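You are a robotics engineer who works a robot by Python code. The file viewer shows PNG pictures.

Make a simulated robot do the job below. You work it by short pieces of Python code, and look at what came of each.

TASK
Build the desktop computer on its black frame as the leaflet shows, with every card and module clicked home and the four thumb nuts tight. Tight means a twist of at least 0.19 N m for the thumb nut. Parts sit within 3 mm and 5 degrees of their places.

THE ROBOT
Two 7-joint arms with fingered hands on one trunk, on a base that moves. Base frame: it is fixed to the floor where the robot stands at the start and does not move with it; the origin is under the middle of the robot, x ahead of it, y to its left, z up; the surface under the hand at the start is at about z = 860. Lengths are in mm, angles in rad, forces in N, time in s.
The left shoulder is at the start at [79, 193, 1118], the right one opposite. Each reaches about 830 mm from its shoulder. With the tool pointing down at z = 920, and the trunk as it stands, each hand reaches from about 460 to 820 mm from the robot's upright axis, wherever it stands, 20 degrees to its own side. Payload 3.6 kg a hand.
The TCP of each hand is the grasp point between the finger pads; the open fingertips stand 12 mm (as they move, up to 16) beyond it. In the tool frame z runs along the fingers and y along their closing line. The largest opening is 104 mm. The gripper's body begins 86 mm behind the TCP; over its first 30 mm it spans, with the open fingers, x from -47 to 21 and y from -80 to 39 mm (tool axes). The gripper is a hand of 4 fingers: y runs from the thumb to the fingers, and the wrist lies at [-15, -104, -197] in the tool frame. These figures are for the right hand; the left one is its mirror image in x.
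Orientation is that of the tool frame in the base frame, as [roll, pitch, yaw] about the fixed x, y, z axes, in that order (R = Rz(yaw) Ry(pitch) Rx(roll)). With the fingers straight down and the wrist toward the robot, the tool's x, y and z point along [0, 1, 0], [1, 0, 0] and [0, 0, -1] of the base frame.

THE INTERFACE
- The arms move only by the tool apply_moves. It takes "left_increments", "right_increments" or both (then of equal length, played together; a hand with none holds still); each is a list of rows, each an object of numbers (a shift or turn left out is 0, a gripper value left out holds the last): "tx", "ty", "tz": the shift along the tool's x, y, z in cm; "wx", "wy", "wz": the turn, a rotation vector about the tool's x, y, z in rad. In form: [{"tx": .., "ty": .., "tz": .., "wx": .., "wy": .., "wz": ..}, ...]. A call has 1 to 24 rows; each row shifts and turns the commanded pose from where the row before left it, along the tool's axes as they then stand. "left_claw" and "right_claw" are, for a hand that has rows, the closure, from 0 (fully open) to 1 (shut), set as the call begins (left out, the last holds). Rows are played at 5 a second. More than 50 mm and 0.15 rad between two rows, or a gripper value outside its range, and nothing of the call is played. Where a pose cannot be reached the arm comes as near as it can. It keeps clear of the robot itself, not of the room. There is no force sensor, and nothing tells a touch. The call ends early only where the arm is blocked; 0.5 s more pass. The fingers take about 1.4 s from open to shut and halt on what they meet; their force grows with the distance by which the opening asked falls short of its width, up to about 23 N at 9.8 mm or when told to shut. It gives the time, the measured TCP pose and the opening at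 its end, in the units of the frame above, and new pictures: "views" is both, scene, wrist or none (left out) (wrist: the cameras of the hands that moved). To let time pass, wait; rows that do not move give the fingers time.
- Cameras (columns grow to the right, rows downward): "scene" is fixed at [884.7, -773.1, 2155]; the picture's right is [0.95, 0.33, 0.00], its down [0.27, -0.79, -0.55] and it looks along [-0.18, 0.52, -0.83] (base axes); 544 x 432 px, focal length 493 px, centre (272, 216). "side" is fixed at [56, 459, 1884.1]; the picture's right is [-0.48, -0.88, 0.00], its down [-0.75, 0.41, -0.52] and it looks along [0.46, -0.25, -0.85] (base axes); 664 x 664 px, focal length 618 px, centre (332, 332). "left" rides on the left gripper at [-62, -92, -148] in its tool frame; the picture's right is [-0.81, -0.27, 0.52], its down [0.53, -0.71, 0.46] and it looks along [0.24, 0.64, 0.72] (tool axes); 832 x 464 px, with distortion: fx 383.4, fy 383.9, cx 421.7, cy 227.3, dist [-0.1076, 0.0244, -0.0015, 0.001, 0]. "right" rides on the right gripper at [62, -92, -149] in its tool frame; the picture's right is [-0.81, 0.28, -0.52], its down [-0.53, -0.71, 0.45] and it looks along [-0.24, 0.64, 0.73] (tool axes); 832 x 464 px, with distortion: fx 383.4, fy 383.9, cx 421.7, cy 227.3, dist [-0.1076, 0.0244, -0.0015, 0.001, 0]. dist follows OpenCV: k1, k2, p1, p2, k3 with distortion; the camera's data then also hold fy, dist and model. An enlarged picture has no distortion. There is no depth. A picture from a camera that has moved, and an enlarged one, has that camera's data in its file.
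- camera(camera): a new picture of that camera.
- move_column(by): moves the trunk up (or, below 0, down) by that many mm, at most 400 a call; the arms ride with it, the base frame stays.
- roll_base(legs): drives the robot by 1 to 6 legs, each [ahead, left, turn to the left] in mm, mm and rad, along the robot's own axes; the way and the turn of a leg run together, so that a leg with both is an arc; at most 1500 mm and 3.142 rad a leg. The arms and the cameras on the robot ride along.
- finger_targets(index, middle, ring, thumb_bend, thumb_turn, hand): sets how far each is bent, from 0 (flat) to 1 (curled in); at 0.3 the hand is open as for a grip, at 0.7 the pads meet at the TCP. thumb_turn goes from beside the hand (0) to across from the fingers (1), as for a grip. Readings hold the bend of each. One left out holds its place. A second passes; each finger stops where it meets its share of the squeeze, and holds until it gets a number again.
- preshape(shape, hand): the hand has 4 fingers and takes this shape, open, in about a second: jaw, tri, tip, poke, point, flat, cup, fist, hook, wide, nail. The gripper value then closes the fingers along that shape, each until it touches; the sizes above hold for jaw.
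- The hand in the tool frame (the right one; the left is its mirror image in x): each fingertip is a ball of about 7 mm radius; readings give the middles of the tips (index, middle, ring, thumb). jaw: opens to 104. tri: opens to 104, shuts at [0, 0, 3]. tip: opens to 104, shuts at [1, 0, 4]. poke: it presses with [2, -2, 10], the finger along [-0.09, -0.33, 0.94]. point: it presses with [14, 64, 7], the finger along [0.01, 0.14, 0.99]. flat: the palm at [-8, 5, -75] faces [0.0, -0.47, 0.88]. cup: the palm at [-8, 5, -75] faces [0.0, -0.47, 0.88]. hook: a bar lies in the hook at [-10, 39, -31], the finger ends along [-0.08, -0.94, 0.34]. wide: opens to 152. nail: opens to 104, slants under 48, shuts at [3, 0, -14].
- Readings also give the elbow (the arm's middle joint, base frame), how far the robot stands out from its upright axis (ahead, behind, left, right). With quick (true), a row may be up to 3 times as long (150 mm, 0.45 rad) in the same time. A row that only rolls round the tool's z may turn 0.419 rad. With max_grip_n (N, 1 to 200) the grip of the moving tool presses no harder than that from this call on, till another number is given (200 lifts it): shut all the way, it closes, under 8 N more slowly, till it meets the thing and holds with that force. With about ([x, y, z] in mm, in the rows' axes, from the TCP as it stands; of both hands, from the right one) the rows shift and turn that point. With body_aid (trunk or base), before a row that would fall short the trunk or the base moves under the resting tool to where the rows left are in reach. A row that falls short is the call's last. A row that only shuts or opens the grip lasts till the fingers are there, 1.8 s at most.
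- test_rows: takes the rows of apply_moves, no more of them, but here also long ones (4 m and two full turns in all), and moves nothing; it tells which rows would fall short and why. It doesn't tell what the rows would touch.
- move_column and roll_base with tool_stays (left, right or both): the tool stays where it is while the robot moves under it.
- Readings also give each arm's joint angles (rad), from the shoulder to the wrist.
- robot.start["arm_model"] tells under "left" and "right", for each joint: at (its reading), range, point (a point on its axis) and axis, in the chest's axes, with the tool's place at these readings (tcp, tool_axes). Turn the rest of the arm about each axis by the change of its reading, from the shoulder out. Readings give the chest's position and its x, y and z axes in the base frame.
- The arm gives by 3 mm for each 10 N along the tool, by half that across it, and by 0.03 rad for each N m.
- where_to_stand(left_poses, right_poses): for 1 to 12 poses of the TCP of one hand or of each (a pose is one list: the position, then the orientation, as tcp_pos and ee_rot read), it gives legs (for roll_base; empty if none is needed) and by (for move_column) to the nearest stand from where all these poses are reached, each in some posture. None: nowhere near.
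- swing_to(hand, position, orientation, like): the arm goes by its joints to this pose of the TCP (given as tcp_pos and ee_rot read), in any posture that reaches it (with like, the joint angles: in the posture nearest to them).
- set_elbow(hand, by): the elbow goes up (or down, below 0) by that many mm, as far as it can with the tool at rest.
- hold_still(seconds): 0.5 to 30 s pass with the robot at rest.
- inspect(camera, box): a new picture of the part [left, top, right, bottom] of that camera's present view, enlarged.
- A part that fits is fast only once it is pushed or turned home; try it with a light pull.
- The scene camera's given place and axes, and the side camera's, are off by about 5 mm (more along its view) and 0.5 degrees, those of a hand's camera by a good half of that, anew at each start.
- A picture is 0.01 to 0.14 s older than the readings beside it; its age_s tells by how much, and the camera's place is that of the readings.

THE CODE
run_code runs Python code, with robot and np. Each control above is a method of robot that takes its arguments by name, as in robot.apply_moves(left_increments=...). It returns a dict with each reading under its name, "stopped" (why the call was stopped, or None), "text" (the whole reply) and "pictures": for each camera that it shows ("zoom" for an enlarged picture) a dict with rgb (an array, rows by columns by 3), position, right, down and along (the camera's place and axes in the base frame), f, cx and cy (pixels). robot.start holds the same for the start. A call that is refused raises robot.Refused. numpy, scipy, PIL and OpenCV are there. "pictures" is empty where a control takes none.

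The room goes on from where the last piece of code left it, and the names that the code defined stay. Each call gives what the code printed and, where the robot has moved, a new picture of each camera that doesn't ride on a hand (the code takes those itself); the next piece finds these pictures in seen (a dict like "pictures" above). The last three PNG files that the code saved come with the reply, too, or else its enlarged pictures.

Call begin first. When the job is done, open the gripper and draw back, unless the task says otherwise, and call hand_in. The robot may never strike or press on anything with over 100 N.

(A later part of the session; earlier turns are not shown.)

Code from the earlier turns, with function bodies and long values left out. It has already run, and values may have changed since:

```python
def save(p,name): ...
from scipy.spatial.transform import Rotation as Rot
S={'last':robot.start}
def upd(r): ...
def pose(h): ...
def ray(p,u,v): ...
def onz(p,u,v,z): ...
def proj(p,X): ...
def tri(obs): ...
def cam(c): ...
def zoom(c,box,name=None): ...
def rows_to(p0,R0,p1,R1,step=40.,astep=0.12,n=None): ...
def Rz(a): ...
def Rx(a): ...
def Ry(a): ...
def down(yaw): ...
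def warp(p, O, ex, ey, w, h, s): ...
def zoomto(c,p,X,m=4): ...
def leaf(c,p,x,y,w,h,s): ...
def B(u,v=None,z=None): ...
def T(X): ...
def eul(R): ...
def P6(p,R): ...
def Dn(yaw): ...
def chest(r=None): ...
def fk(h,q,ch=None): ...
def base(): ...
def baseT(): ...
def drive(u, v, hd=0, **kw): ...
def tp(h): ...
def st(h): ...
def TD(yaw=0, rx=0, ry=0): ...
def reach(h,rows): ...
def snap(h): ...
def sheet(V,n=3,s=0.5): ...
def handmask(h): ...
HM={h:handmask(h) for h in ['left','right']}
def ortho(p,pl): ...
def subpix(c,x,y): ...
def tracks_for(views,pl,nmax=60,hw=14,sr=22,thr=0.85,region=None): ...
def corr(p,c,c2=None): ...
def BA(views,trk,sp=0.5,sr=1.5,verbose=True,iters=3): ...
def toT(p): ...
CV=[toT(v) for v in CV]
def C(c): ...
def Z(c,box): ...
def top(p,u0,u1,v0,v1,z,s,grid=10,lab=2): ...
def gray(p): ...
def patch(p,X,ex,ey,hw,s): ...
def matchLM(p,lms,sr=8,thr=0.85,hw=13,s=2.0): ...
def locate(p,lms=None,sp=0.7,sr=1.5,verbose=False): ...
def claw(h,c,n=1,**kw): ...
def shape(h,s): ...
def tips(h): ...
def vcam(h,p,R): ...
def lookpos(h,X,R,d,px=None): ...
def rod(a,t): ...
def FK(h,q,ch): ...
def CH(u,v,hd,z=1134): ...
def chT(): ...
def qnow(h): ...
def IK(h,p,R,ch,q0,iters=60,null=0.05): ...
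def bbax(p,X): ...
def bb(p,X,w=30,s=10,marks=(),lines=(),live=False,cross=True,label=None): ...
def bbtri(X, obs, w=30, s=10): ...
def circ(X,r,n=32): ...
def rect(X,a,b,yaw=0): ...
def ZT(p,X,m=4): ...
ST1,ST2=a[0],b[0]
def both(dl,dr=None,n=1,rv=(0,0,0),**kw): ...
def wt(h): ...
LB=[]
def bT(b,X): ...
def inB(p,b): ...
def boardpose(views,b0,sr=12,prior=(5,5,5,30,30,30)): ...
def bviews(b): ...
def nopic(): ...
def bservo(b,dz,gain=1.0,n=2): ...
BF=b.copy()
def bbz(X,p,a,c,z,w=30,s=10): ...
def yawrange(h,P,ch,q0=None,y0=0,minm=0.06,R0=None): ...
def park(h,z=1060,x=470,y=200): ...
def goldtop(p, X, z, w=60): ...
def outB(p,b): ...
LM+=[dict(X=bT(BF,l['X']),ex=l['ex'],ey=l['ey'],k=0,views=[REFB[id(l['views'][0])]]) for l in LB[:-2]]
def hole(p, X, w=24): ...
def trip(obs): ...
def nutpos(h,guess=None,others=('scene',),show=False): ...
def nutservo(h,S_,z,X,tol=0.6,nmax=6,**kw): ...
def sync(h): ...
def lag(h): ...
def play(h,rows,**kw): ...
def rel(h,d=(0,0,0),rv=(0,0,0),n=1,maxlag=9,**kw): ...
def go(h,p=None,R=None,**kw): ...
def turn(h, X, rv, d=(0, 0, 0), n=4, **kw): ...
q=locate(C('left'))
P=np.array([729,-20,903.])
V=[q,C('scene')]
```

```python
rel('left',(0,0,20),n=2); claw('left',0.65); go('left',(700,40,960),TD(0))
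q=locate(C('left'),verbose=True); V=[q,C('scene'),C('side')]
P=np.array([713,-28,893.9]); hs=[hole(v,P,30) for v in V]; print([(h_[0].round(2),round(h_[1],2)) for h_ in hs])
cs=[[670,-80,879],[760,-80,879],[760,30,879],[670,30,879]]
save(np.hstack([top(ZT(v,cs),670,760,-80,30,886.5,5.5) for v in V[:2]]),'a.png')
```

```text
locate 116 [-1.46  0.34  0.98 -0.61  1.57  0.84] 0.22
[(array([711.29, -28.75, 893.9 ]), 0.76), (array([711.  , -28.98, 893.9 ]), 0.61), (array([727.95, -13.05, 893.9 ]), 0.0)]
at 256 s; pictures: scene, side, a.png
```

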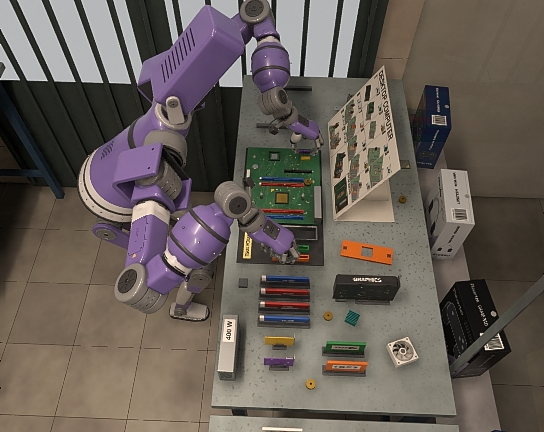

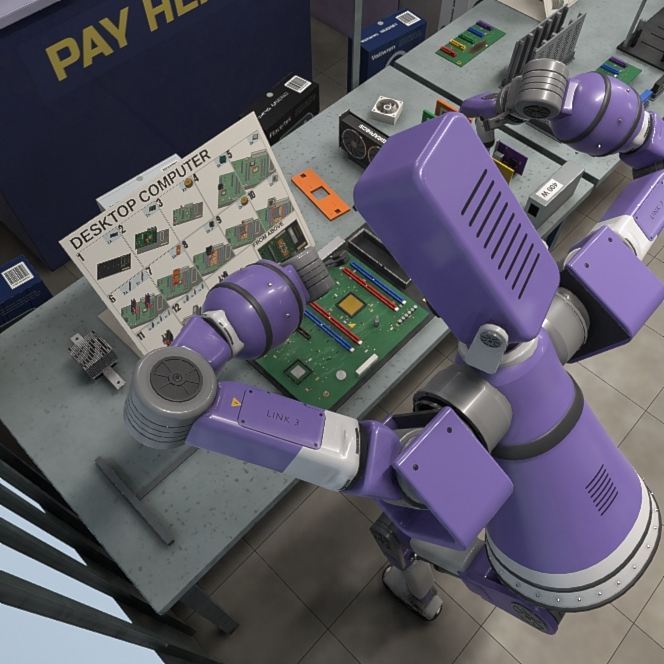

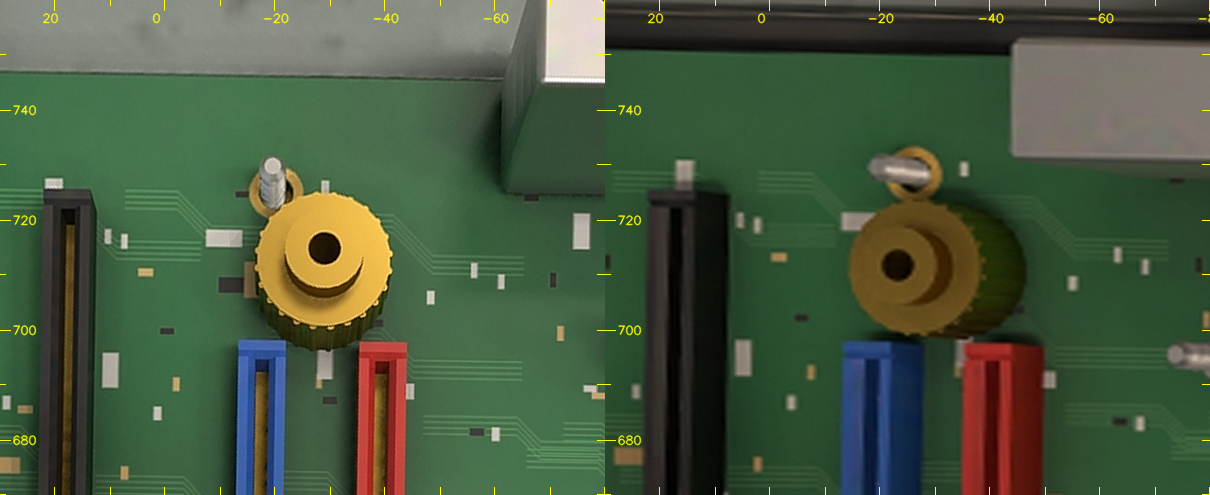

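```python
def ik_path(h,p,R,ch,q0=None,p0=None,R0=None,n=6):
    q=qnow(h) if q0 is None else q0
    if p0 is None: p0,R0=FK(h,q,ch)[:2]
    rv=Rot.from_matrix(R0.T@R).as_rotvec(); mm=9
    for i in range(1,n+1):
        q,e,m,pts=IK(h,p0+(np.array(p)-p0)*i/n,R0@Rot.from_rotvec(rv*i/n).as_matrix(),ch,q,22); mm=min(mm,m if e<2 else -1)
    return q,mm,m,pts
ch=chT(); res=[]
for u in [660,720]:
  for az in [-20,0,20]:
    zL=Rz(az)@np.array([0,-1.,0])
    for ph in range(-90,91,30):
        yL=Rz(az)@np.array([np.cos(np.radians(ph)),0,np.sin(np.radians(ph))]); RL=np.stack([np.cross(yL,zL),yL,zL],1)
        P=np.array([u,-30,1030.]); qL,mL,_,ptsL=ik_path('left',P,RL,ch,n=4)
        if mL<0.1: continue
        for sg in (1,-1):
            yR=sg*RL[:,0]; RR=np.stack([np.cross(yR,-zL),yR,-zL],1)
            if yR[0]<-0.3: continue
            qR,mR,_,ptsR=ik_path('right',P,RR,ch,n=4)
            res.append((round(min(mL,mR),2),u,az,ph,sg,round(mL,2),round(mR,2),ptsL[3].round(0),ptsR[3].round(0),ptsL[5].round(0),ptsR[5].round(0)))
res.sort(key=lambda r:-r[0])
for r in res[:10]: print(*r)
print(ik_path('left',(711,-29,892),TD(-90),ch)[:3]); nopic()
```

```text
0.3 720 -20 0 1 0.3 0.3 [471. 375. 971.] [ 499. -462. 1103.] [ 689.  191. 1015.] [ 638. -210. 1134.]
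0.23 720 0 0 1 0.23 0.26 [447. 400. 983.] [ 517. -445. 1101.] [ 616.  167. 1015.] [ 705. -227. 1134.]
0.2 720 -20 30 1 0.24 0.2 [451. 278. 876.] [ 493. -463. 1079.] [710. 184. 965.] [ 591. -193. 1113.]
0.18 720 0 30 1 0.18 0.33 [431. 367. 927.] [ 492. -465. 1088.] [637. 167. 965.] [ 655. -227. 1113.]
0.16 720 0 -90 -1 0.48 0.16 [ 519.  386. 1101.] [ 440. -452.  967.] [ 705.  167. 1134.] [ 616. -227. 1015.]
0.14 660 -20 0 1 0.24 0.14 [436. 404. 979.] [ 476. -479. 1106.] [ 629.  191. 1015.] [ 578. -210. 1134.]
0.13 720 0 60 1 0.13 0.26 [433. 309. 882.] [ 472. -474. 1059.] [681. 167. 932.] [ 622. -227. 1069.]
0.11 720 0 -60 -1 0.39 0.11 [ 494.  407. 1092.] [ 450. -448.  971.] [ 655.  167. 1113.] [ 637. -227.  965.]
0.1 660 0 0 1 0.1 0.25 [410. 414. 973.] [ 489. -469. 1104.] [ 556.  167. 1015.] [ 645. -227. 1134.]
0.08 720 0 -30 -1 0.3 0.08 [ 472.  414. 1048.] [ 513. -435. 1044.] [ 622.  167. 1069.] [ 681. -227.  932.]
(array([ 1.95 ,  0.618, -1.466,  1.719,  1.765, -1.033, -0.559]), np.float64(0.2836820469622148), np.float64(0.7941334413102155))
at 256 s; pictures: none, as the robot has not moved
```

```python
h='left'; R=TD(-98); Pg=np.array([711.2,-28.8,891.0])
go(h,(705,-20,960),R); shape(h,'tip'); claw(h,0.67,max_grip_n=10)
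go(h,Pg+[0,0,22],R,step=15,fix=1); st(h)
q=locate(C(h),verbose=True); print(q['tcp'][0],hole(q,[711.2,-28.8,893.9])[:2]); off=q['tcp'][0]-tp(h)[0]
go(h,Pg+[0,0,4]-off,R,step=6); st(h)
rel(h,(Pg-off-tp(h)[0])*[0.7,0.7,1]); st(h); print(wt(h))
claw(h,1,max_grip_n=10); st(h); print(wt(h))
q=C(h); save(sheet([bb(v,Pg,60,7,live=True) for v in [q,C('scene')]],2,1),'a.png')
```

```text
left uvz [711.2 -29.3 912.2] rpy [ -0.2   0.1 -98.4] w 34.3 q [ 2.22  0.58 -1.75  1.66  2.11 -0.96 -0.82] elb [ 578.  308. 1144.]
locate 58 [ 0.95  2.23 -0.52 -0.    2.2   0.25] 0.16
[711.555 -27.042 910.874] (array([711.284, -28.646, 893.9  ]), 0.678125293212633)
left uvz [709.9 -30.8 896.7] rpy [  0.   -0.4 -97.9] w 34.3 q [ 2.19  0.58 -1.75  1.66  2.08 -0.92 -0.82] elb [ 579.  305. 1134.]
left uvz [709.6 -31.6 891.9] rpy [  0.   -0.4 -97.9] w 34.3 q [ 2.18  0.58 -1.76  1.66  2.08 -0.92 -0.82] elb [ 576.  307. 1129.]
[[706.5 -55.9 887.9]
 [718.7 -27.9 939.2]
 [735.2 -27.6 947.2]
 [712.7  -6.9 888.6]]
left uvz [709.5 -31.9 891.8] rpy [  0.   -0.4 -97.9] w 18.6 q [ 2.18  0.58 -1.76  1.66  2.08 -0.92 -0.82] elb [ 576.  307. 1129.]
[[707.7 -47.2 888.3]
 [718.9 -29.  943.8]
 [735.4 -28.1 953.1]
 [712.1 -13.6 888.9]]
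at 267 s; pictures: scene, side, a.png
```

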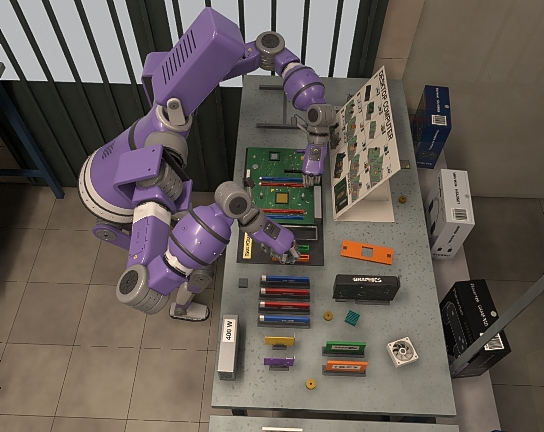

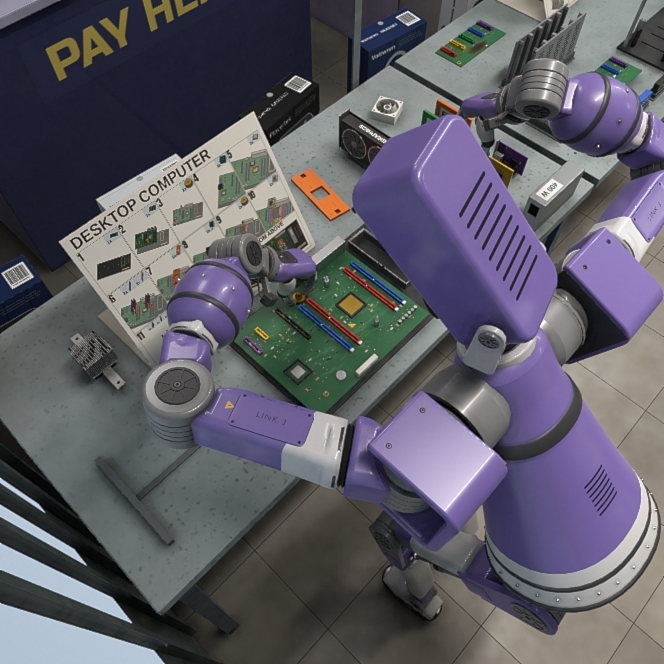

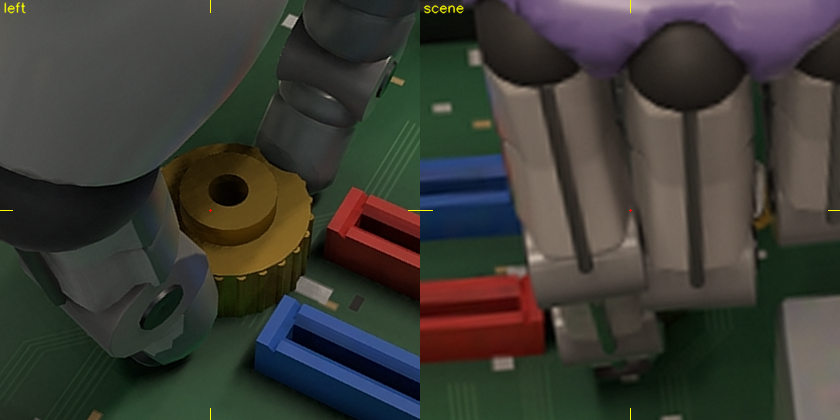

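```python
rel(h,(0,0,8),n=3); q1=C(h); P1=tp(h)[0]; print(tips(h)[[0,3]])
rel(h,(0,0,20),n=3); q2=C(h); P2=tp(h)[0]; print(tips(h)[[0,3]])
ims=[bb(q2,P2,60,6,live=True)]
sep=tips(h)[0,1]-tips(h)[3,1]
if sep>30:
    az=-20; zL=Rz(az)@np.array([0,-1.,0]); yL=Rz(az)@np.array([1.,0,0]); RL=np.stack([np.cross(yL,zL),yL,zL],1)
    go(h,(715,-10,990),R,step=20); go(h,(720,-30,1020),RL,step=20,astep=0.08); st(h); print(tips(h)[[0,3]])
    P=tp(h)[0]; ims+=[bb(v,P,60,6,live=True) for v in [C(h),C('scene')]]
save(sheet(ims,3,1),'a.png')
```

```text
[[  0.3  15.4   3.6]
 [  0.1 -18.5   2.8]]
[[  0.3  15.4   3.6]
 [  0.1 -18.5   2.8]]
left uvz [ 720.5  -27.6 1020.6] rpy [-90.   -0.2 -19.8] w 18.5 q [ 1.37  0.87 -0.96  1.85  2.47 -0.46  0.25] elb [474. 384. 988.]
[[  0.3  15.4   3.6]
 [  0.1 -18.5   2.8]]
at 276 s; pictures: scene, side, a.png
```

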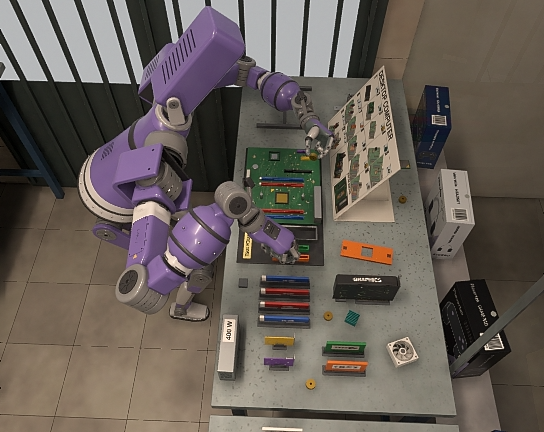

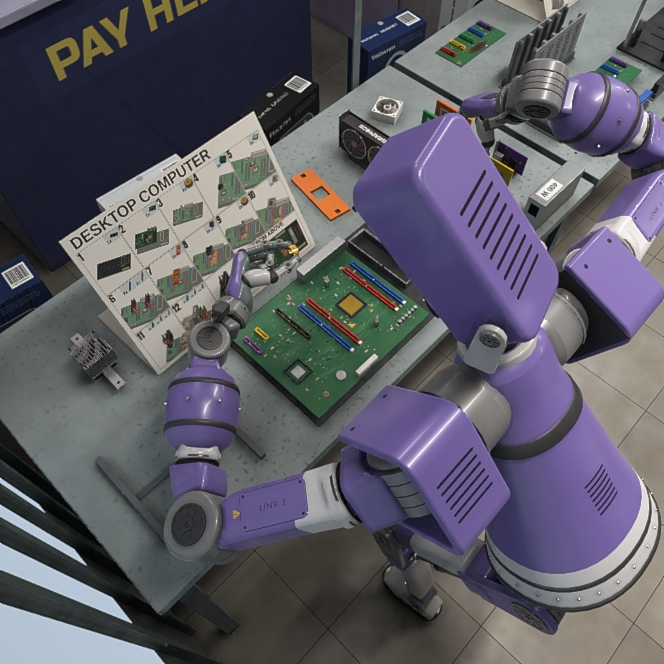

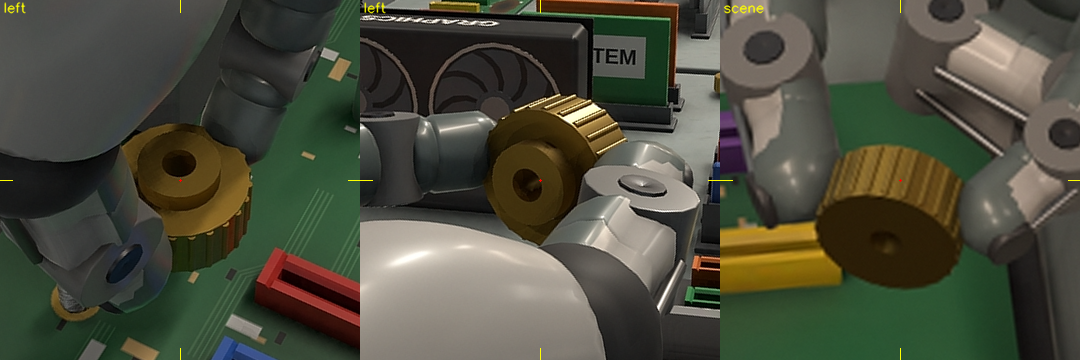

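```python
PL,RLm=tp('left'); zL=RLm[:,2]; yR=RLm[:,0]; RR=np.stack([np.cross(yR,-zL),yR,-zL],1)
NT=PL+RLm@[0,-1.5,12]
claw('right',0.62,max_grip_n=12)
go('right',NT+zL*160+[0,0,20],RR,step=30,astep=0.1); go('right',NT+zL*45,RR,step=25); st('right')
VR_=C('right'); VL_=C('left'); Vs=C('scene'); Vd=C('side')
def circ3(X,n,r,m=32):
    n=np.array(n,float)/np.linalg.norm(n); a=np.cross(n,[0.3,0.5,0.81]); a/=np.linalg.norm(a); b_=np.cross(n,a); t=np.linspace(0,2*np.pi,m+1)[:,None]; return np.array(X)+r*(np.cos(t)*a+np.sin(t)*b_)
def nutlines(top_,n): n=np.array(n,float); return [circ3(top_,n,12),circ3(top_,n,2.8),circ3(top_-n*11,n,12),circ3(top_-n*15,n,6.5),circ3(top_-n*15,n,2.8)]
save(sheet([bb(v,NT,50,7,live=True,lines=nutlines(NT,zL)) for v in [VL_,VR_,Vs,Vd]],4,1),'a.png')
```

```text
right uvz [ 700.8  -79.3 1021.2] rpy [133.8  89.6  24.2] w 40.4 q [ 2.16  1.15 -1.62  2.21 -1.33  0.64 -0.3 ] elb [ 449. -495. 1131.]
at 282 s; pictures: scene, side, a.png
```

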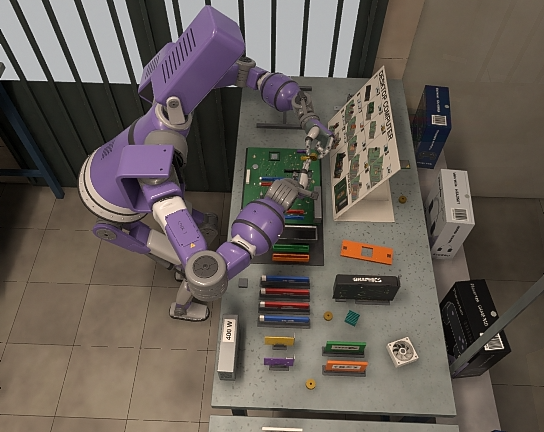

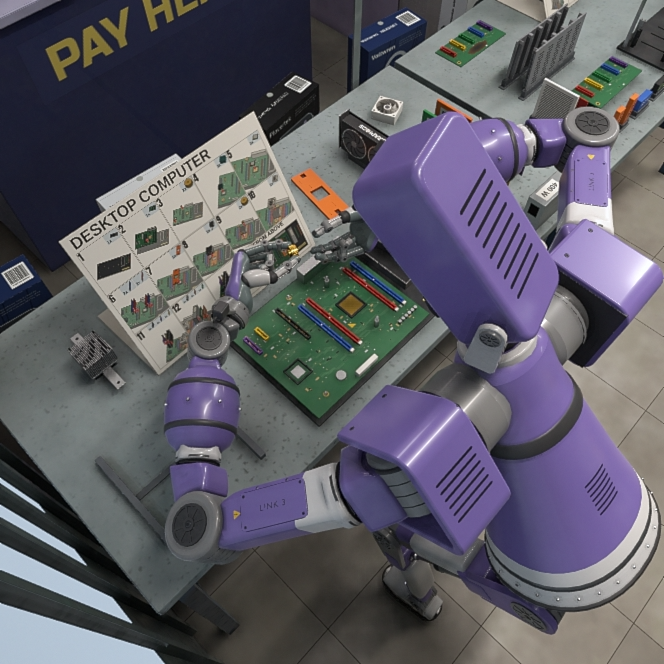

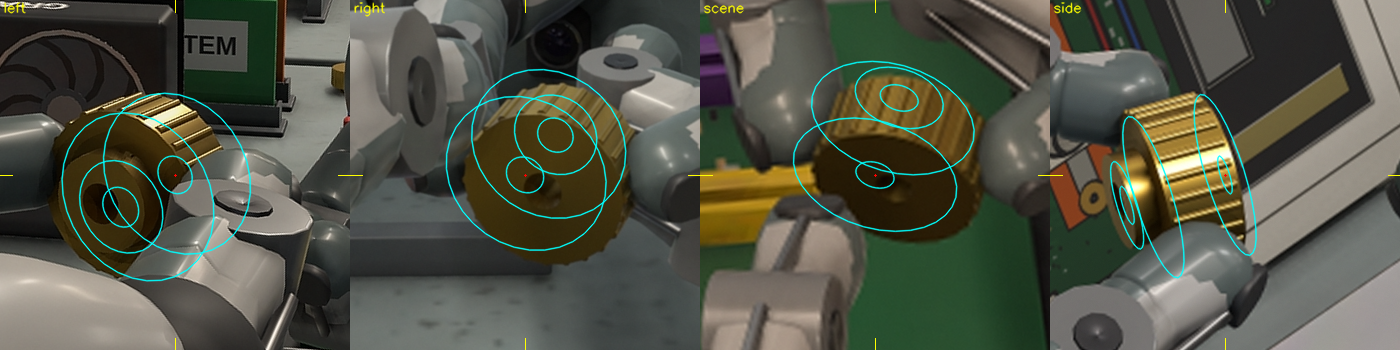

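```python
Ntop,e=bbtri(NT,[(VR_,195,190),(Vs,194,186),(Vd,167,171)],50,7); print(Ntop,e)
Nbot,e=bbtri(NT,[(VL_,105,205),(Vd,73,203)],50,7); print(Nbot,e); ax=(Ntop-Nbot); print(np.linalg.norm(ax),ax/np.linalg.norm(ax),zL, RLm.T@(Ntop-PL))
save(sheet([bb(v,NT,50,7,live=True,lines=nutlines(Ntop,zL)) for v in [VL_,VR_,Vs,Vd]],4,1),'b.png')
Pg=Ntop+RR[:,1]*1.0+zL*0.0
go('right',Pg+zL*22,RR,step=12,fix=1); st('right')
V=[C('left'),C('right'),C('scene'),C('side')]
save(sheet([bb(v,Ntop,80,4.3,live=True) for v in V],4,1),'a.png')
```

```text
[ 717.74  -39.09 1018.52] [0.15, 0.09, 0.13]
[ 721.75  -24.41 1020.39] [0.66, 0.66]
15.332299240492276 [-0.262 -0.957 -0.122] [-0.339 -0.941  0.   ] [ 2.089  1.262 11.747]
right uvz [ 710.3  -59.6 1017.5] rpy [ 17.9  89.6 -92.3] w 40.4 q [ 2.16  1.07 -1.63  2.17 -1.4   0.63 -0.2 ] elb [ 472. -482. 1133.]
at 284 s; pictures: scene, side, b.png, a.png
```

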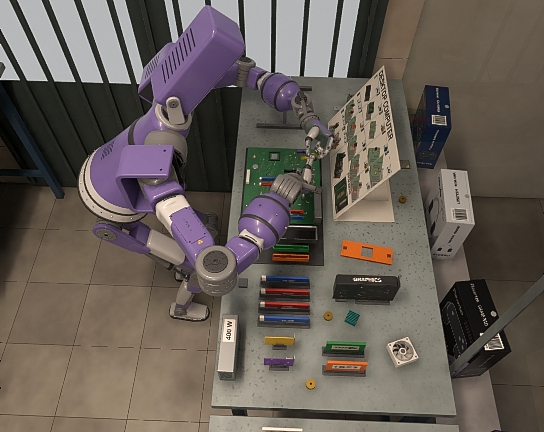

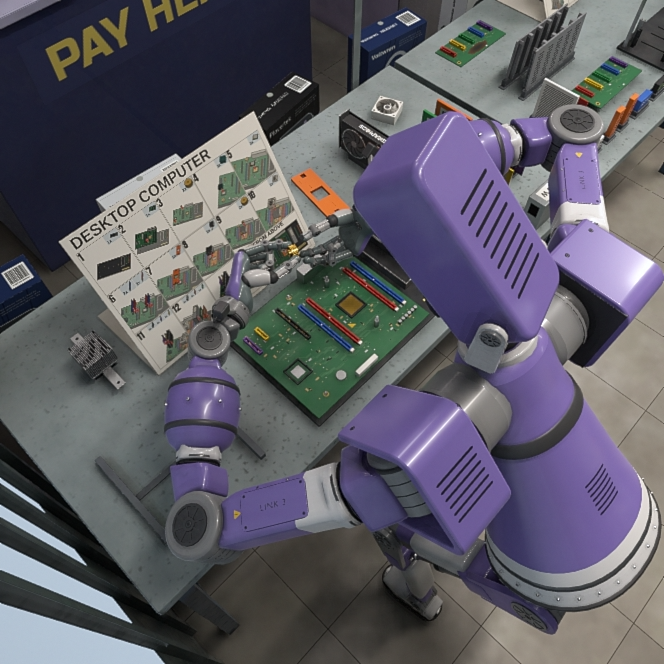

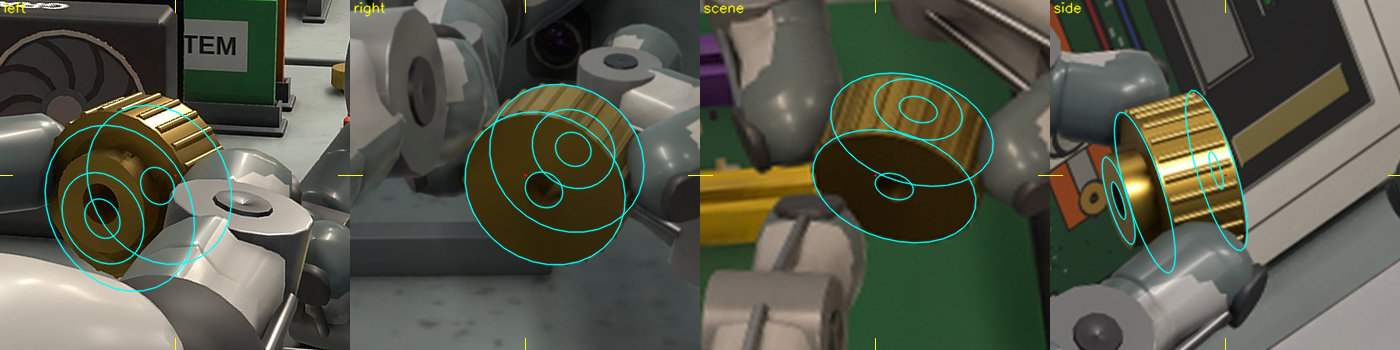

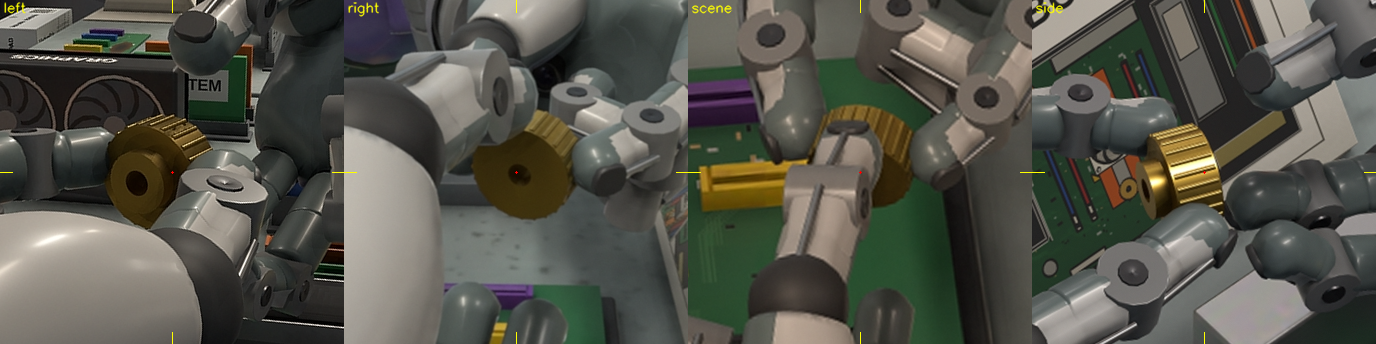

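```python
Pg=Ntop+RR[:,1]*0.0-zL*0.8
go('right',Pg,RR,step=6,fix=2); st('right'); print(tp('right')[1].T@(Ntop-tp('right')[0]))
claw('right',1,max_grip_n=12); print(tips('right'),tips('left')[[0,3]])
V=[C('left'),C('right'),C('scene'),C('side')]
save(sheet([bb(v,Ntop,60,5.5,live=True) for v in V],4,1),'a.png')
```

```text
right uvz [ 720.5  -38.3 1019.5] rpy [-128.5   89.9  121.7] w 40.4 q [ 2.15  0.99 -1.62  2.13 -1.44  0.62 -0.16] elb [ 491. -467. 1132.]
[-2.358  0.981 -1.658]
[[  9.6  12.2   4. ]
 [ -9.3  15.4   4.5]
 [-25.6  -7.5 -56.8]
 [  0.8 -19.8   2.9]] [[  0.3  15.4   3.6]
 [  0.4 -16.6   2.9]]
at 288 s; pictures: scene, side, a.png
```

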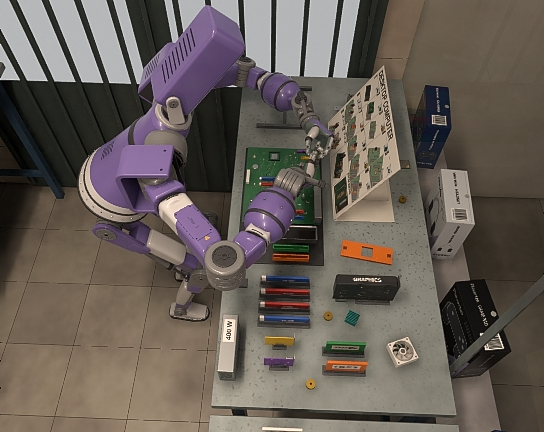

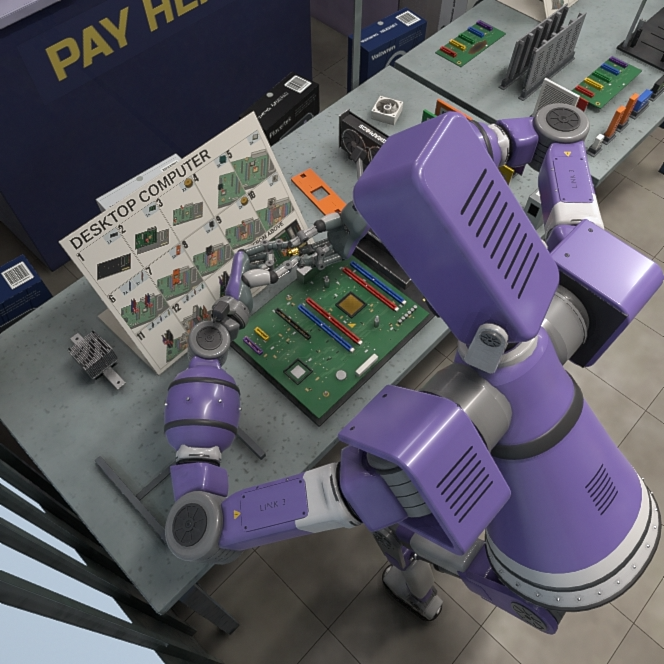

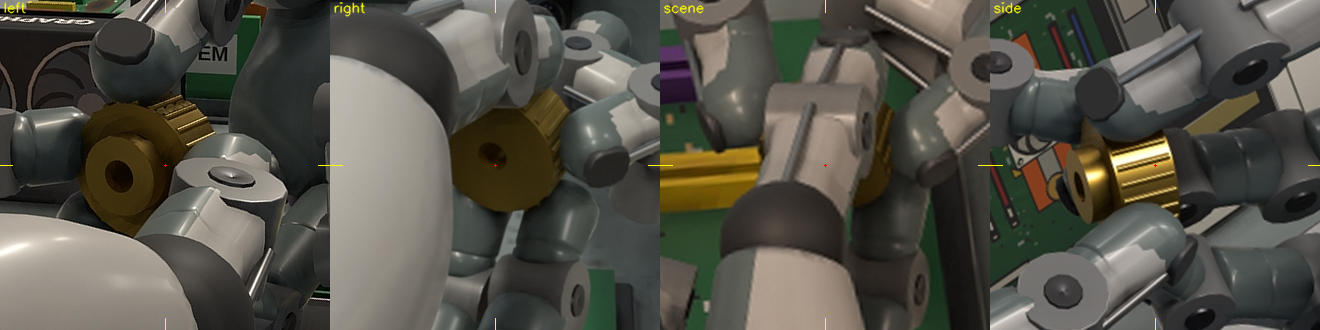

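```python
claw('left',0.6); print(tips('right')); rel('left',-zL*40,n=4); print(tips('right'))
go('left',(700,250,1050),TD(0),step=30,astep=0.1); shape('left','tri'); claw('left',0.65)
go('right',(660,40,960),TD(10),step=25,astep=0.08); st('right'); print(tips('right'))
go('right',(655,75,905),TD(10),step=15)
def nutpos(h,others=('scene',),show=False,exp=None,name='a.png'):
    q=locate(C(h)); P=q['tcp'][0]+q['tcp'][1]@(np.array([0,-1,-1.]) if exp is None else exp)
    V=[q]+[locate(C(c)) if c in HM else C(c) for c in others]; hs=[hole(v,P,14) for v in V]
    ob=[(v,h_[0]) for v,h_ in zip(V,hs) if h_[1]>0.2]; X=e=ih=None
    if len(ob)>=2:
        X,e=trip(ob); ih=q['tcp'][1].T@(X-q['tcp'][0])
    print('nut',X,e,[round(h_[1],2) for h_ in hs],'in hand',None if X is None else ih.round(1),'tcp',q['tcp'][0].round(1),'lag',lag(h).round(1))
    if X is not None and (max(e)>0.5 or np.linalg.norm(X-P)>4.5): print('  rejected'); X=None
    if show: save(sheet([bb(v,P-[0,0,8],50,7,live=True,lines=nutlines(P if X is None else X,[0,0,1.])) for v in V],len(V),1),name)
    return X,ih
X,ih=nutpos('right',('scene','side'),show=True)
```

```text
[[  9.6  12.2   4. ]
 [ -9.   14.    3.6]
 [-24.7  -5.4 -65.7]
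 [  0.  -18.8   2.7]]
[[  7.4  11.5   2.7]
 [ -9.   14.    3.6]
 [-24.7  -5.4 -65.7]
 [  0.  -18.8   2.7]]
right uvz [661.5  40.8 959.5] rpy [-0.3 -0.1  9.7] w 17.1 q [ 2.58  0.22 -1.86  2.1  -1.93  1.29 -1.34] elb [ 580. -264. 1256.]
[[  8.8  12.4   4.2]
 [ -7.6  14.6   3.5]
 [-24.7  -5.4 -65.7]
 [ -0.4 -18.9   1.7]]
nut [652.26  74.54 909.01] [0.24, 0.24] [0.8, 0.02, 0.79] in hand [-0.8  0.1 -3.7] tcp [652.   75.3 905.3] lag [0. 0. 0.]
at 305 s; pictures: scene, side, a.png
```

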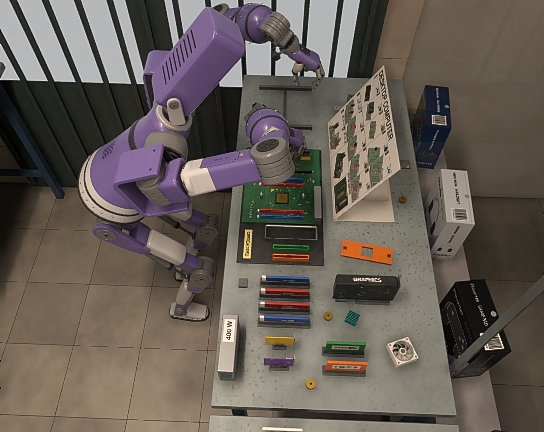

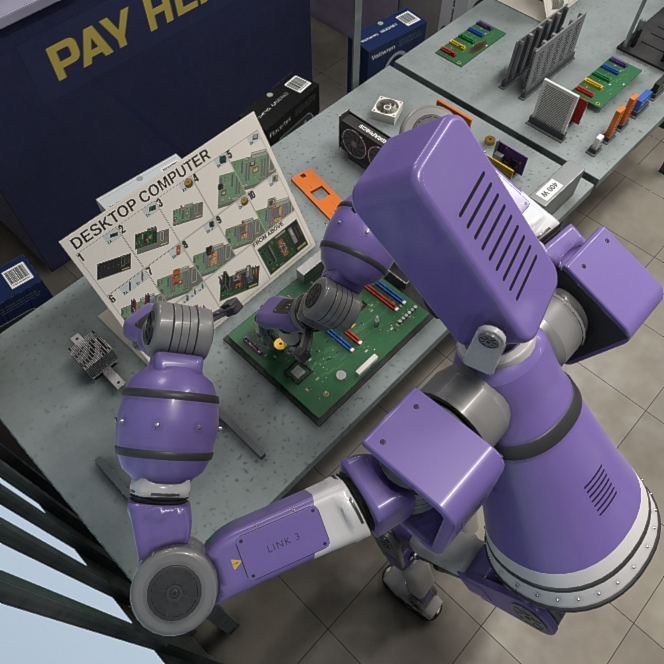

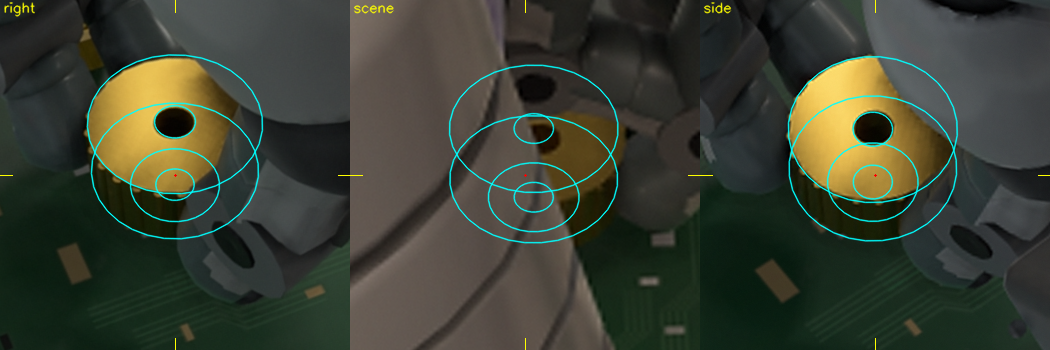

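```python
rel('right',(0,0,-12),n=4); print(lag('right')); rel('right',(0,0,-1.5)); print(lag('right'),wt('right'))
claw('right',0.66); rel('right',(0,0,30),n=3)
go('right',(640,-250,1040),TD(0),step=40); go('right',(620,-400,1080),TD(-20))
go('left',(640,150,950),TD(20))
P=np.array([653,74,893.9]); V=[locate(C('left')),C('scene'),C('side')]; hs=[hole(v,P,20) for v in V]; print([(h_[0].round(2),round(h_[1],2)) for h_ in hs])
NX,e=trip([(v,h_[0]) for v,h_ in zip(V,hs) if h_[1]>0.2]); print(NX,e)
save(sheet([bb(v,P-[0,0,8],50,7,live=True,lines=nutlines(NX,[0,0,1.])) for v in V],3,1),'a.png')
```

```text
[ 0.989 -1.163 -0.2  ]
[ 1.629 -2.106  1.1  ] [[664.5  84.1 889.3]
 [669.6  68.3 889.9]
 [652.7  47.7 959. ]
 [635.3  70.3 891.2]]
[(array([653.08,  72.81, 893.9 ]), 0.63), (array([652.79,  72.64, 893.9 ]), 0.61), (array([662.95,  83.95, 893.9 ]), 0.0)]
[652.93  72.75 893.9 ] [0.15, 0.15]
at 314 s; pictures: scene, side, a.png
```

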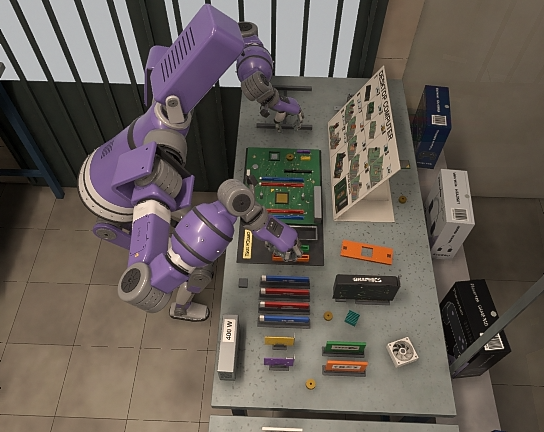

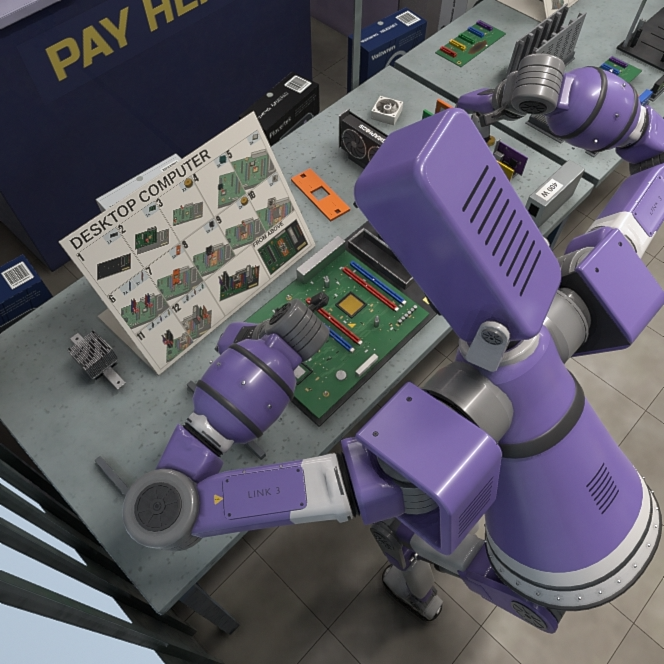

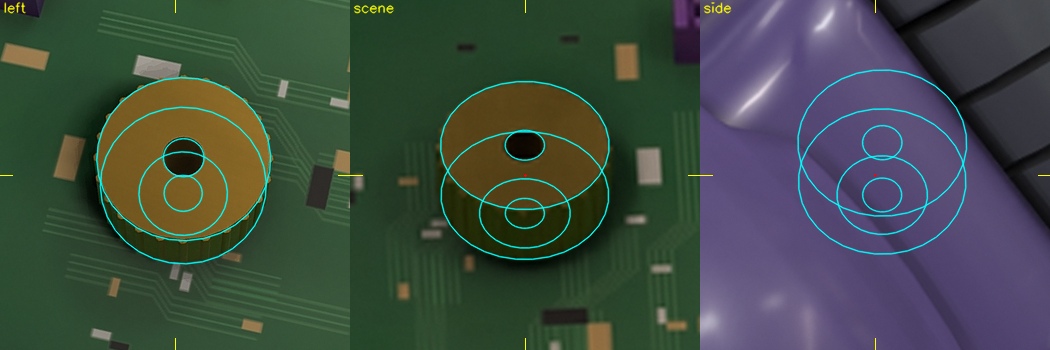

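```python
def vgo(h,P,R,tol=0.9,nmax=4,step=6):
    # free-air fine positioning with the visually located TCP
    P=np.array(P,float); go(h,P,R,step=step)
    for i in range(nmax):
        q=locate(C(h)); p,Rr=q['tcp']; d=P-p
        if np.linalg.norm(d)<tol or np.linalg.norm(d)>7: break
        rel(h,d*0.85,Rot.from_matrix(R@Rr.T).as_rotvec()*0.7)
    sync(h); return q
def picknut(h,X,yaw,dz=-0.8,op=0.66):
    R=TD(yaw); Pg=np.array(X,float)+[0,0,dz]
    go(h,Pg+[0,0,40],R); claw(h,op,max_grip_n=12); q=vgo(h,Pg+[0,0,19],R,tol=1.2,step=12)
    P,s_,im=hole(q,X,16); print('seen',P.round(1),round(s_,2))
    if s_<0.2 or np.linalg.norm(P-X)>2: raise RuntimeError('nut not where expected')
    rel(h,Pg-q['tcp'][0],n=4); q=locate(C(h)); d=Pg-q['tcp'][0]
    if np.linalg.norm(d)>1.3: rel(h,d*0.8)
    claw(h,1,max_grip_n=12); print(tips(h)[[0,1,3]].tolist()); rel(h,(0,0,24),n=3)
picknut('left',NX,10)
go('left',(*ST1[:2],918),TD(10),step=20); go('left',(*ST1[:2],908),TD(10),step=10)
X,ih=nutpos('left',show=True)
```

```text
seen [651.6  72.1 893.9] 0.55
[[-8.4, 14.8, 4.6], [7.7, 16.6, 3.8], [-0.1, -16.5, 3.1]]
nut [730.63 -18.9  910.8 ] [0.33, 0.33] [0.4, 0.55] in hand [ 1.3  2.4 -2.4] tcp [728.5 -20.6 908.4] lag [0. 0. 0.]
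at 325 s; pictures: scene, side, a.png
```

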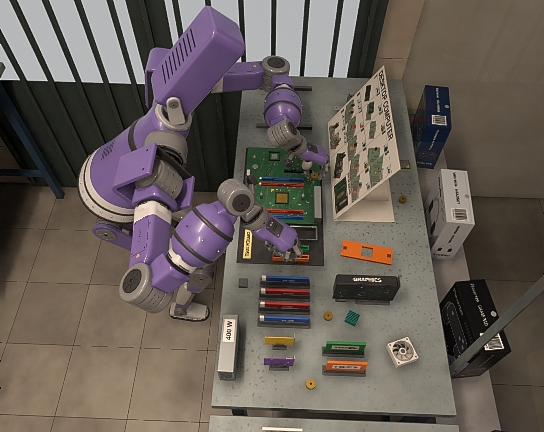

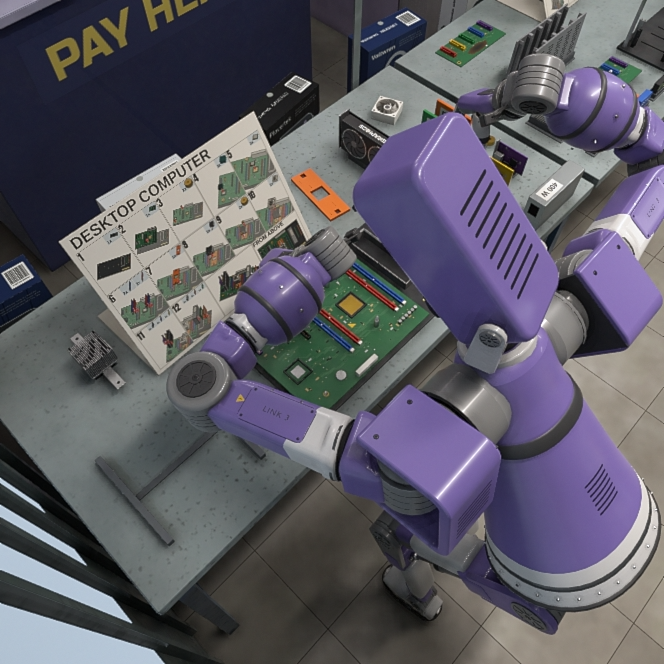

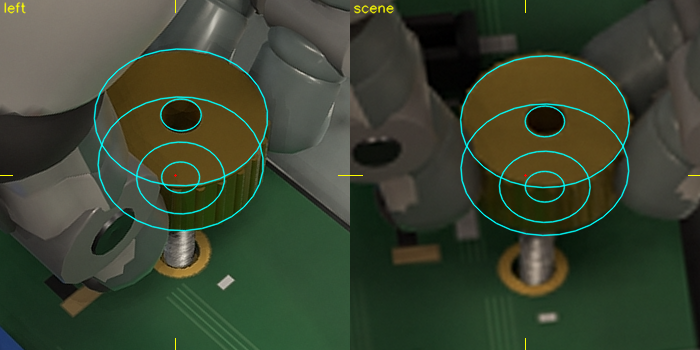

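```python
def setboard(b):
    global BF,LM
    BF=b.copy(); REFB={id(r):outB(r,BF) for r in (CV[21],CV[2])}
    LM=[l for l in LM if l['k']!=0]+[dict(X=bT(BF,l['X']),ex=l['ex'],ey=l['ey'],k=0,views=[REFB[id(l['views'][0])]]) for l in LB[:-2]]
setboard(np.array([-5.85,-365.21,0.6,0.76,-0.21,-0.62]))
def nutservo(h,S_,z,ih,tol=0.6,nmax=7,others=('scene',)):
    for i in range(nmax):
        X,ih2=nutpos(h,others,exp=ih)
        if X is None: raise RuntimeError('no detection')
        ih=ih2; d=np.array([*S_[:2],z])-X
        if np.linalg.norm(d[:2])<tol and abs(d[2])<1.3: break
        d[:2]=np.clip(d[:2]*0.75,-3,3); d[2]=np.clip(d[2],-5,5); rel(h,d,n=2)
    return X,ih
X,ih=nutservo('left',ST1,904,ih); sync('left')
for i in range(3):
    rel('left',(*np.clip(0.4*(ST1-X)[:2],-.6,.6),-2.2)); X,ih=nutpos('left',show=True,exp=ih)
    if X is None or lag('left')[2]>3: break
```

```text
nut [730.68 -18.62 910.46] [0.32, 0.32] [0.38, 0.55] in hand [ 1.6  2.7 -1.9] tcp [728.3 -20.6 908.6] lag [0. 0. 0.]
nut [728.79 -18.43 904.72] [0.31, 0.31] [0.22, 0.5] in hand [ 1.   0.6 -1.2] tcp [728.4 -19.6 903.5] lag [0.  1.6 0.1]
nut [728.44 -19.84 904.1 ] [0.12, 0.12] [0.22, 0.46] in hand [ 0.1  2.6 -1.1] tcp [725.9 -20.4 903. ] lag [-1.3  2.1  0.3]
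nut [729.62 -19.65 903.98] [0.02, 0.02] [0.25, 0.51] in hand [ 1.6  1.3 -1.9] tcp [728.7 -21.4 902.1] lag [-0.6  0.5  0.1]
nut [729.65 -19.73 901.98] [0.15, 0.15] [0.22, 0.48] in hand [ 1.2  1.  -2. ] tcp [728.9 -21.1 900. ] lag [ 1.  -0.6 -0.1]
nut [729.66 -19.63 900.73] [0.18, 0.18] [0.21, 0.45] in hand [ 1.5  0.3 -1.8] tcp [729.6 -21.1 898.9] lag [1.6 0.  0.8]
nut None None [0.18, 0.4] in hand None tcp [729.7 -21.9 893.1] lag [ 0.6 -1.4 -1.1]
at 329 s; pictures: scene, side, a.png
```

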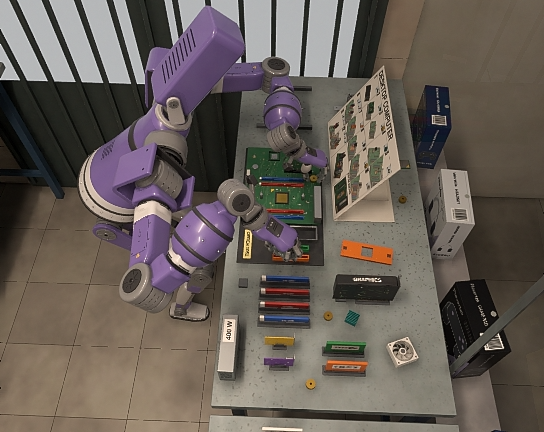

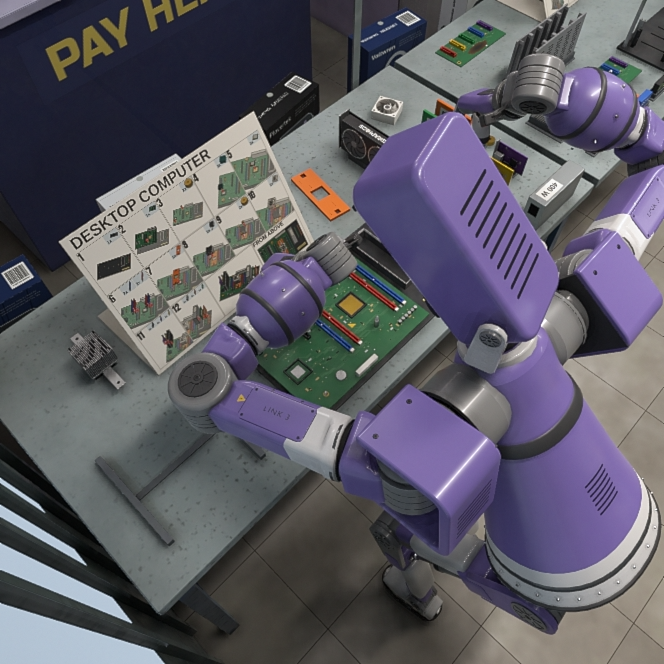

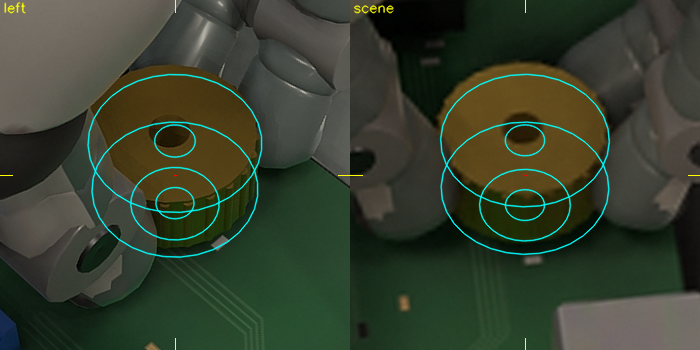

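```python
import inspect as _i
def nutpos(h,others=('scene',),show=False,exp=None,name='a.png',P=None,thr=0.1,quiet=False):
    q=locate(C(h))
    if P is None: P=q['tcp'][0]+q['tcp'][1]@(np.array([0,-1,-1.]) if exp is None else exp)
    P=np.array(P,float)
    V=[q]+[locate(C(c)) if c in HM else C(c) for c in others]; hs=[hole(v,P,14) for v in V]
    ob=[(v,h_[0]) for v,h_ in zip(V,hs) if h_[1]>thr]; X=e=ih=None
    if len(ob)>=2:
        X,e=trip(ob); ih=q['tcp'][1].T@(X-q['tcp'][0])
    if not quiet: print('nut',X,e,[round(h_[1],2) for h_ in hs],'in hand',None if X is None else ih.round(1),'tcp',q['tcp'][0].round(1),'lag',lag(h).round(1))
    if X is not None and (max(e)>0.6 or np.linalg.norm(X-P)>5): print('  rejected'); X=None
    if show: save(sheet([bb(v,P-[0,0,8],50,7,live=True,lines=nutlines(P if X is None else X,[0,0,1.])) for v in V],len(V),1),name)
    return X,ih
X,ih=nutpos('left',P=[*ST1[:2],897])
rel('left',(0,0,-2)); X,ih=nutpos('left',P=[*ST1[:2],897],show=True); print(tips('left'))
```

```text
nut [729.47 -19.64 896.71] [0.06, 0.06] [0.19, 0.4] in hand [ 2.3  0.2 -3.6] tcp [729.7 -21.9 893.1] lag [ 0.6 -1.4 -1.1]
nut [729.46 -19.65 896.73] [0.06, 0.06] [0.18, 0.32] in hand [ 2.4  1.2 -2.1] tcp [728.7 -22.2 894.6] lag [ 0.6 -1.4  0.5]
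[[ -8.7  14.9   4. ]
 [  8.4  16.6   3.9]
 [ 25.   -3.7 -66.3]
 [ -0.1 -16.5   3.1]]
at 329 s; pictures: scene, side, a.png
```

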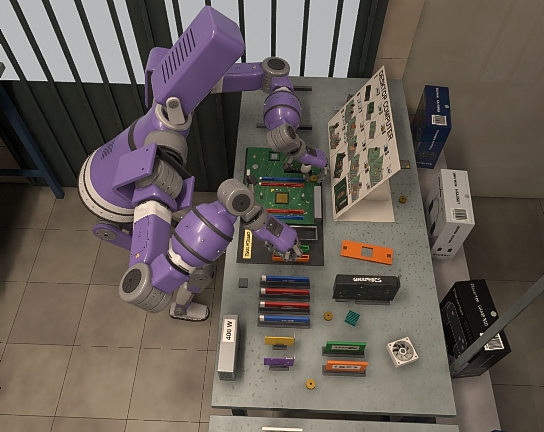

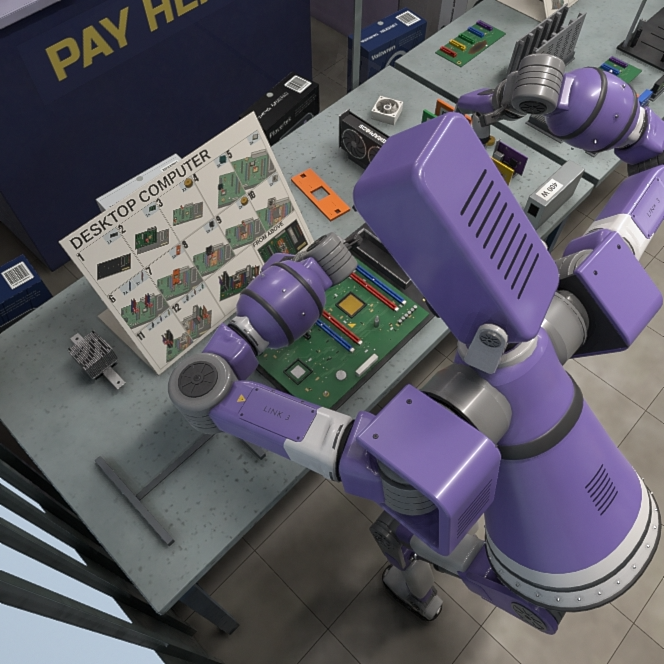

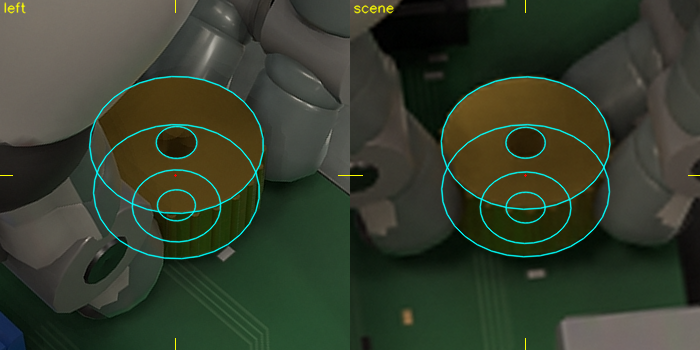

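```python
def yawof(h):
    R=tp(h)[1]; return np.degrees(np.arctan2(R[1,1],R[0,1]))
def roll(h,deg,dz=0,rate=0.2,**kw):
    n=max(1,int(np.ceil(abs(np.radians(deg))/rate))); rows=[dict(wz=float(-np.radians(deg)/n),tz=float(-dz/10/n))]*n
    ok,t=reach(h,rows)
    if not ok: raise RuntimeError(t)
    return play(h,rows,**kw)
h='left'
turn(h,[*ST1[:2],896],(0,0,np.radians(-40)),n=6); st(h); print(tips(h)[[0,1,3]].tolist())
X,ih=nutpos(h,P=[*ST1[:2],896.5])
claw(h,0.68); print(S['last']['left_width'])
X,ih=nutpos(h,P=[*ST1[:2],896.5],show=True)
```

```text
left uvz [725.8 -19.6 896.8] rpy [ -0.3  -0.7 -29.8] w 16.8 q [ 1.95  0.65 -1.47  2.05  0.92 -1.22  0.96] elb [ 567.  326. 1075.]
[[-8.5, 16.0, 4.2], [8.4, 16.6, 3.9], [-1.8, -15.9, 2.8]]
nut [729.43 -19.67 896.75] [0.02, 0.02] [0.36, 0.42] in hand [ 1.4  3.6 -0.3] tcp [725.6 -19.1 896.4] lag [-0.2  0.2  2.6]
35.0
nut [729.42 -19.67 896.71] [0.04, 0.04] [0.35, 0.41] in hand [-0.6  3.2 -2.4] tcp [727.  -17.6 894.3] lag [1.  1.5 0.2]
at 332 s; pictures: scene, side, a.png
```

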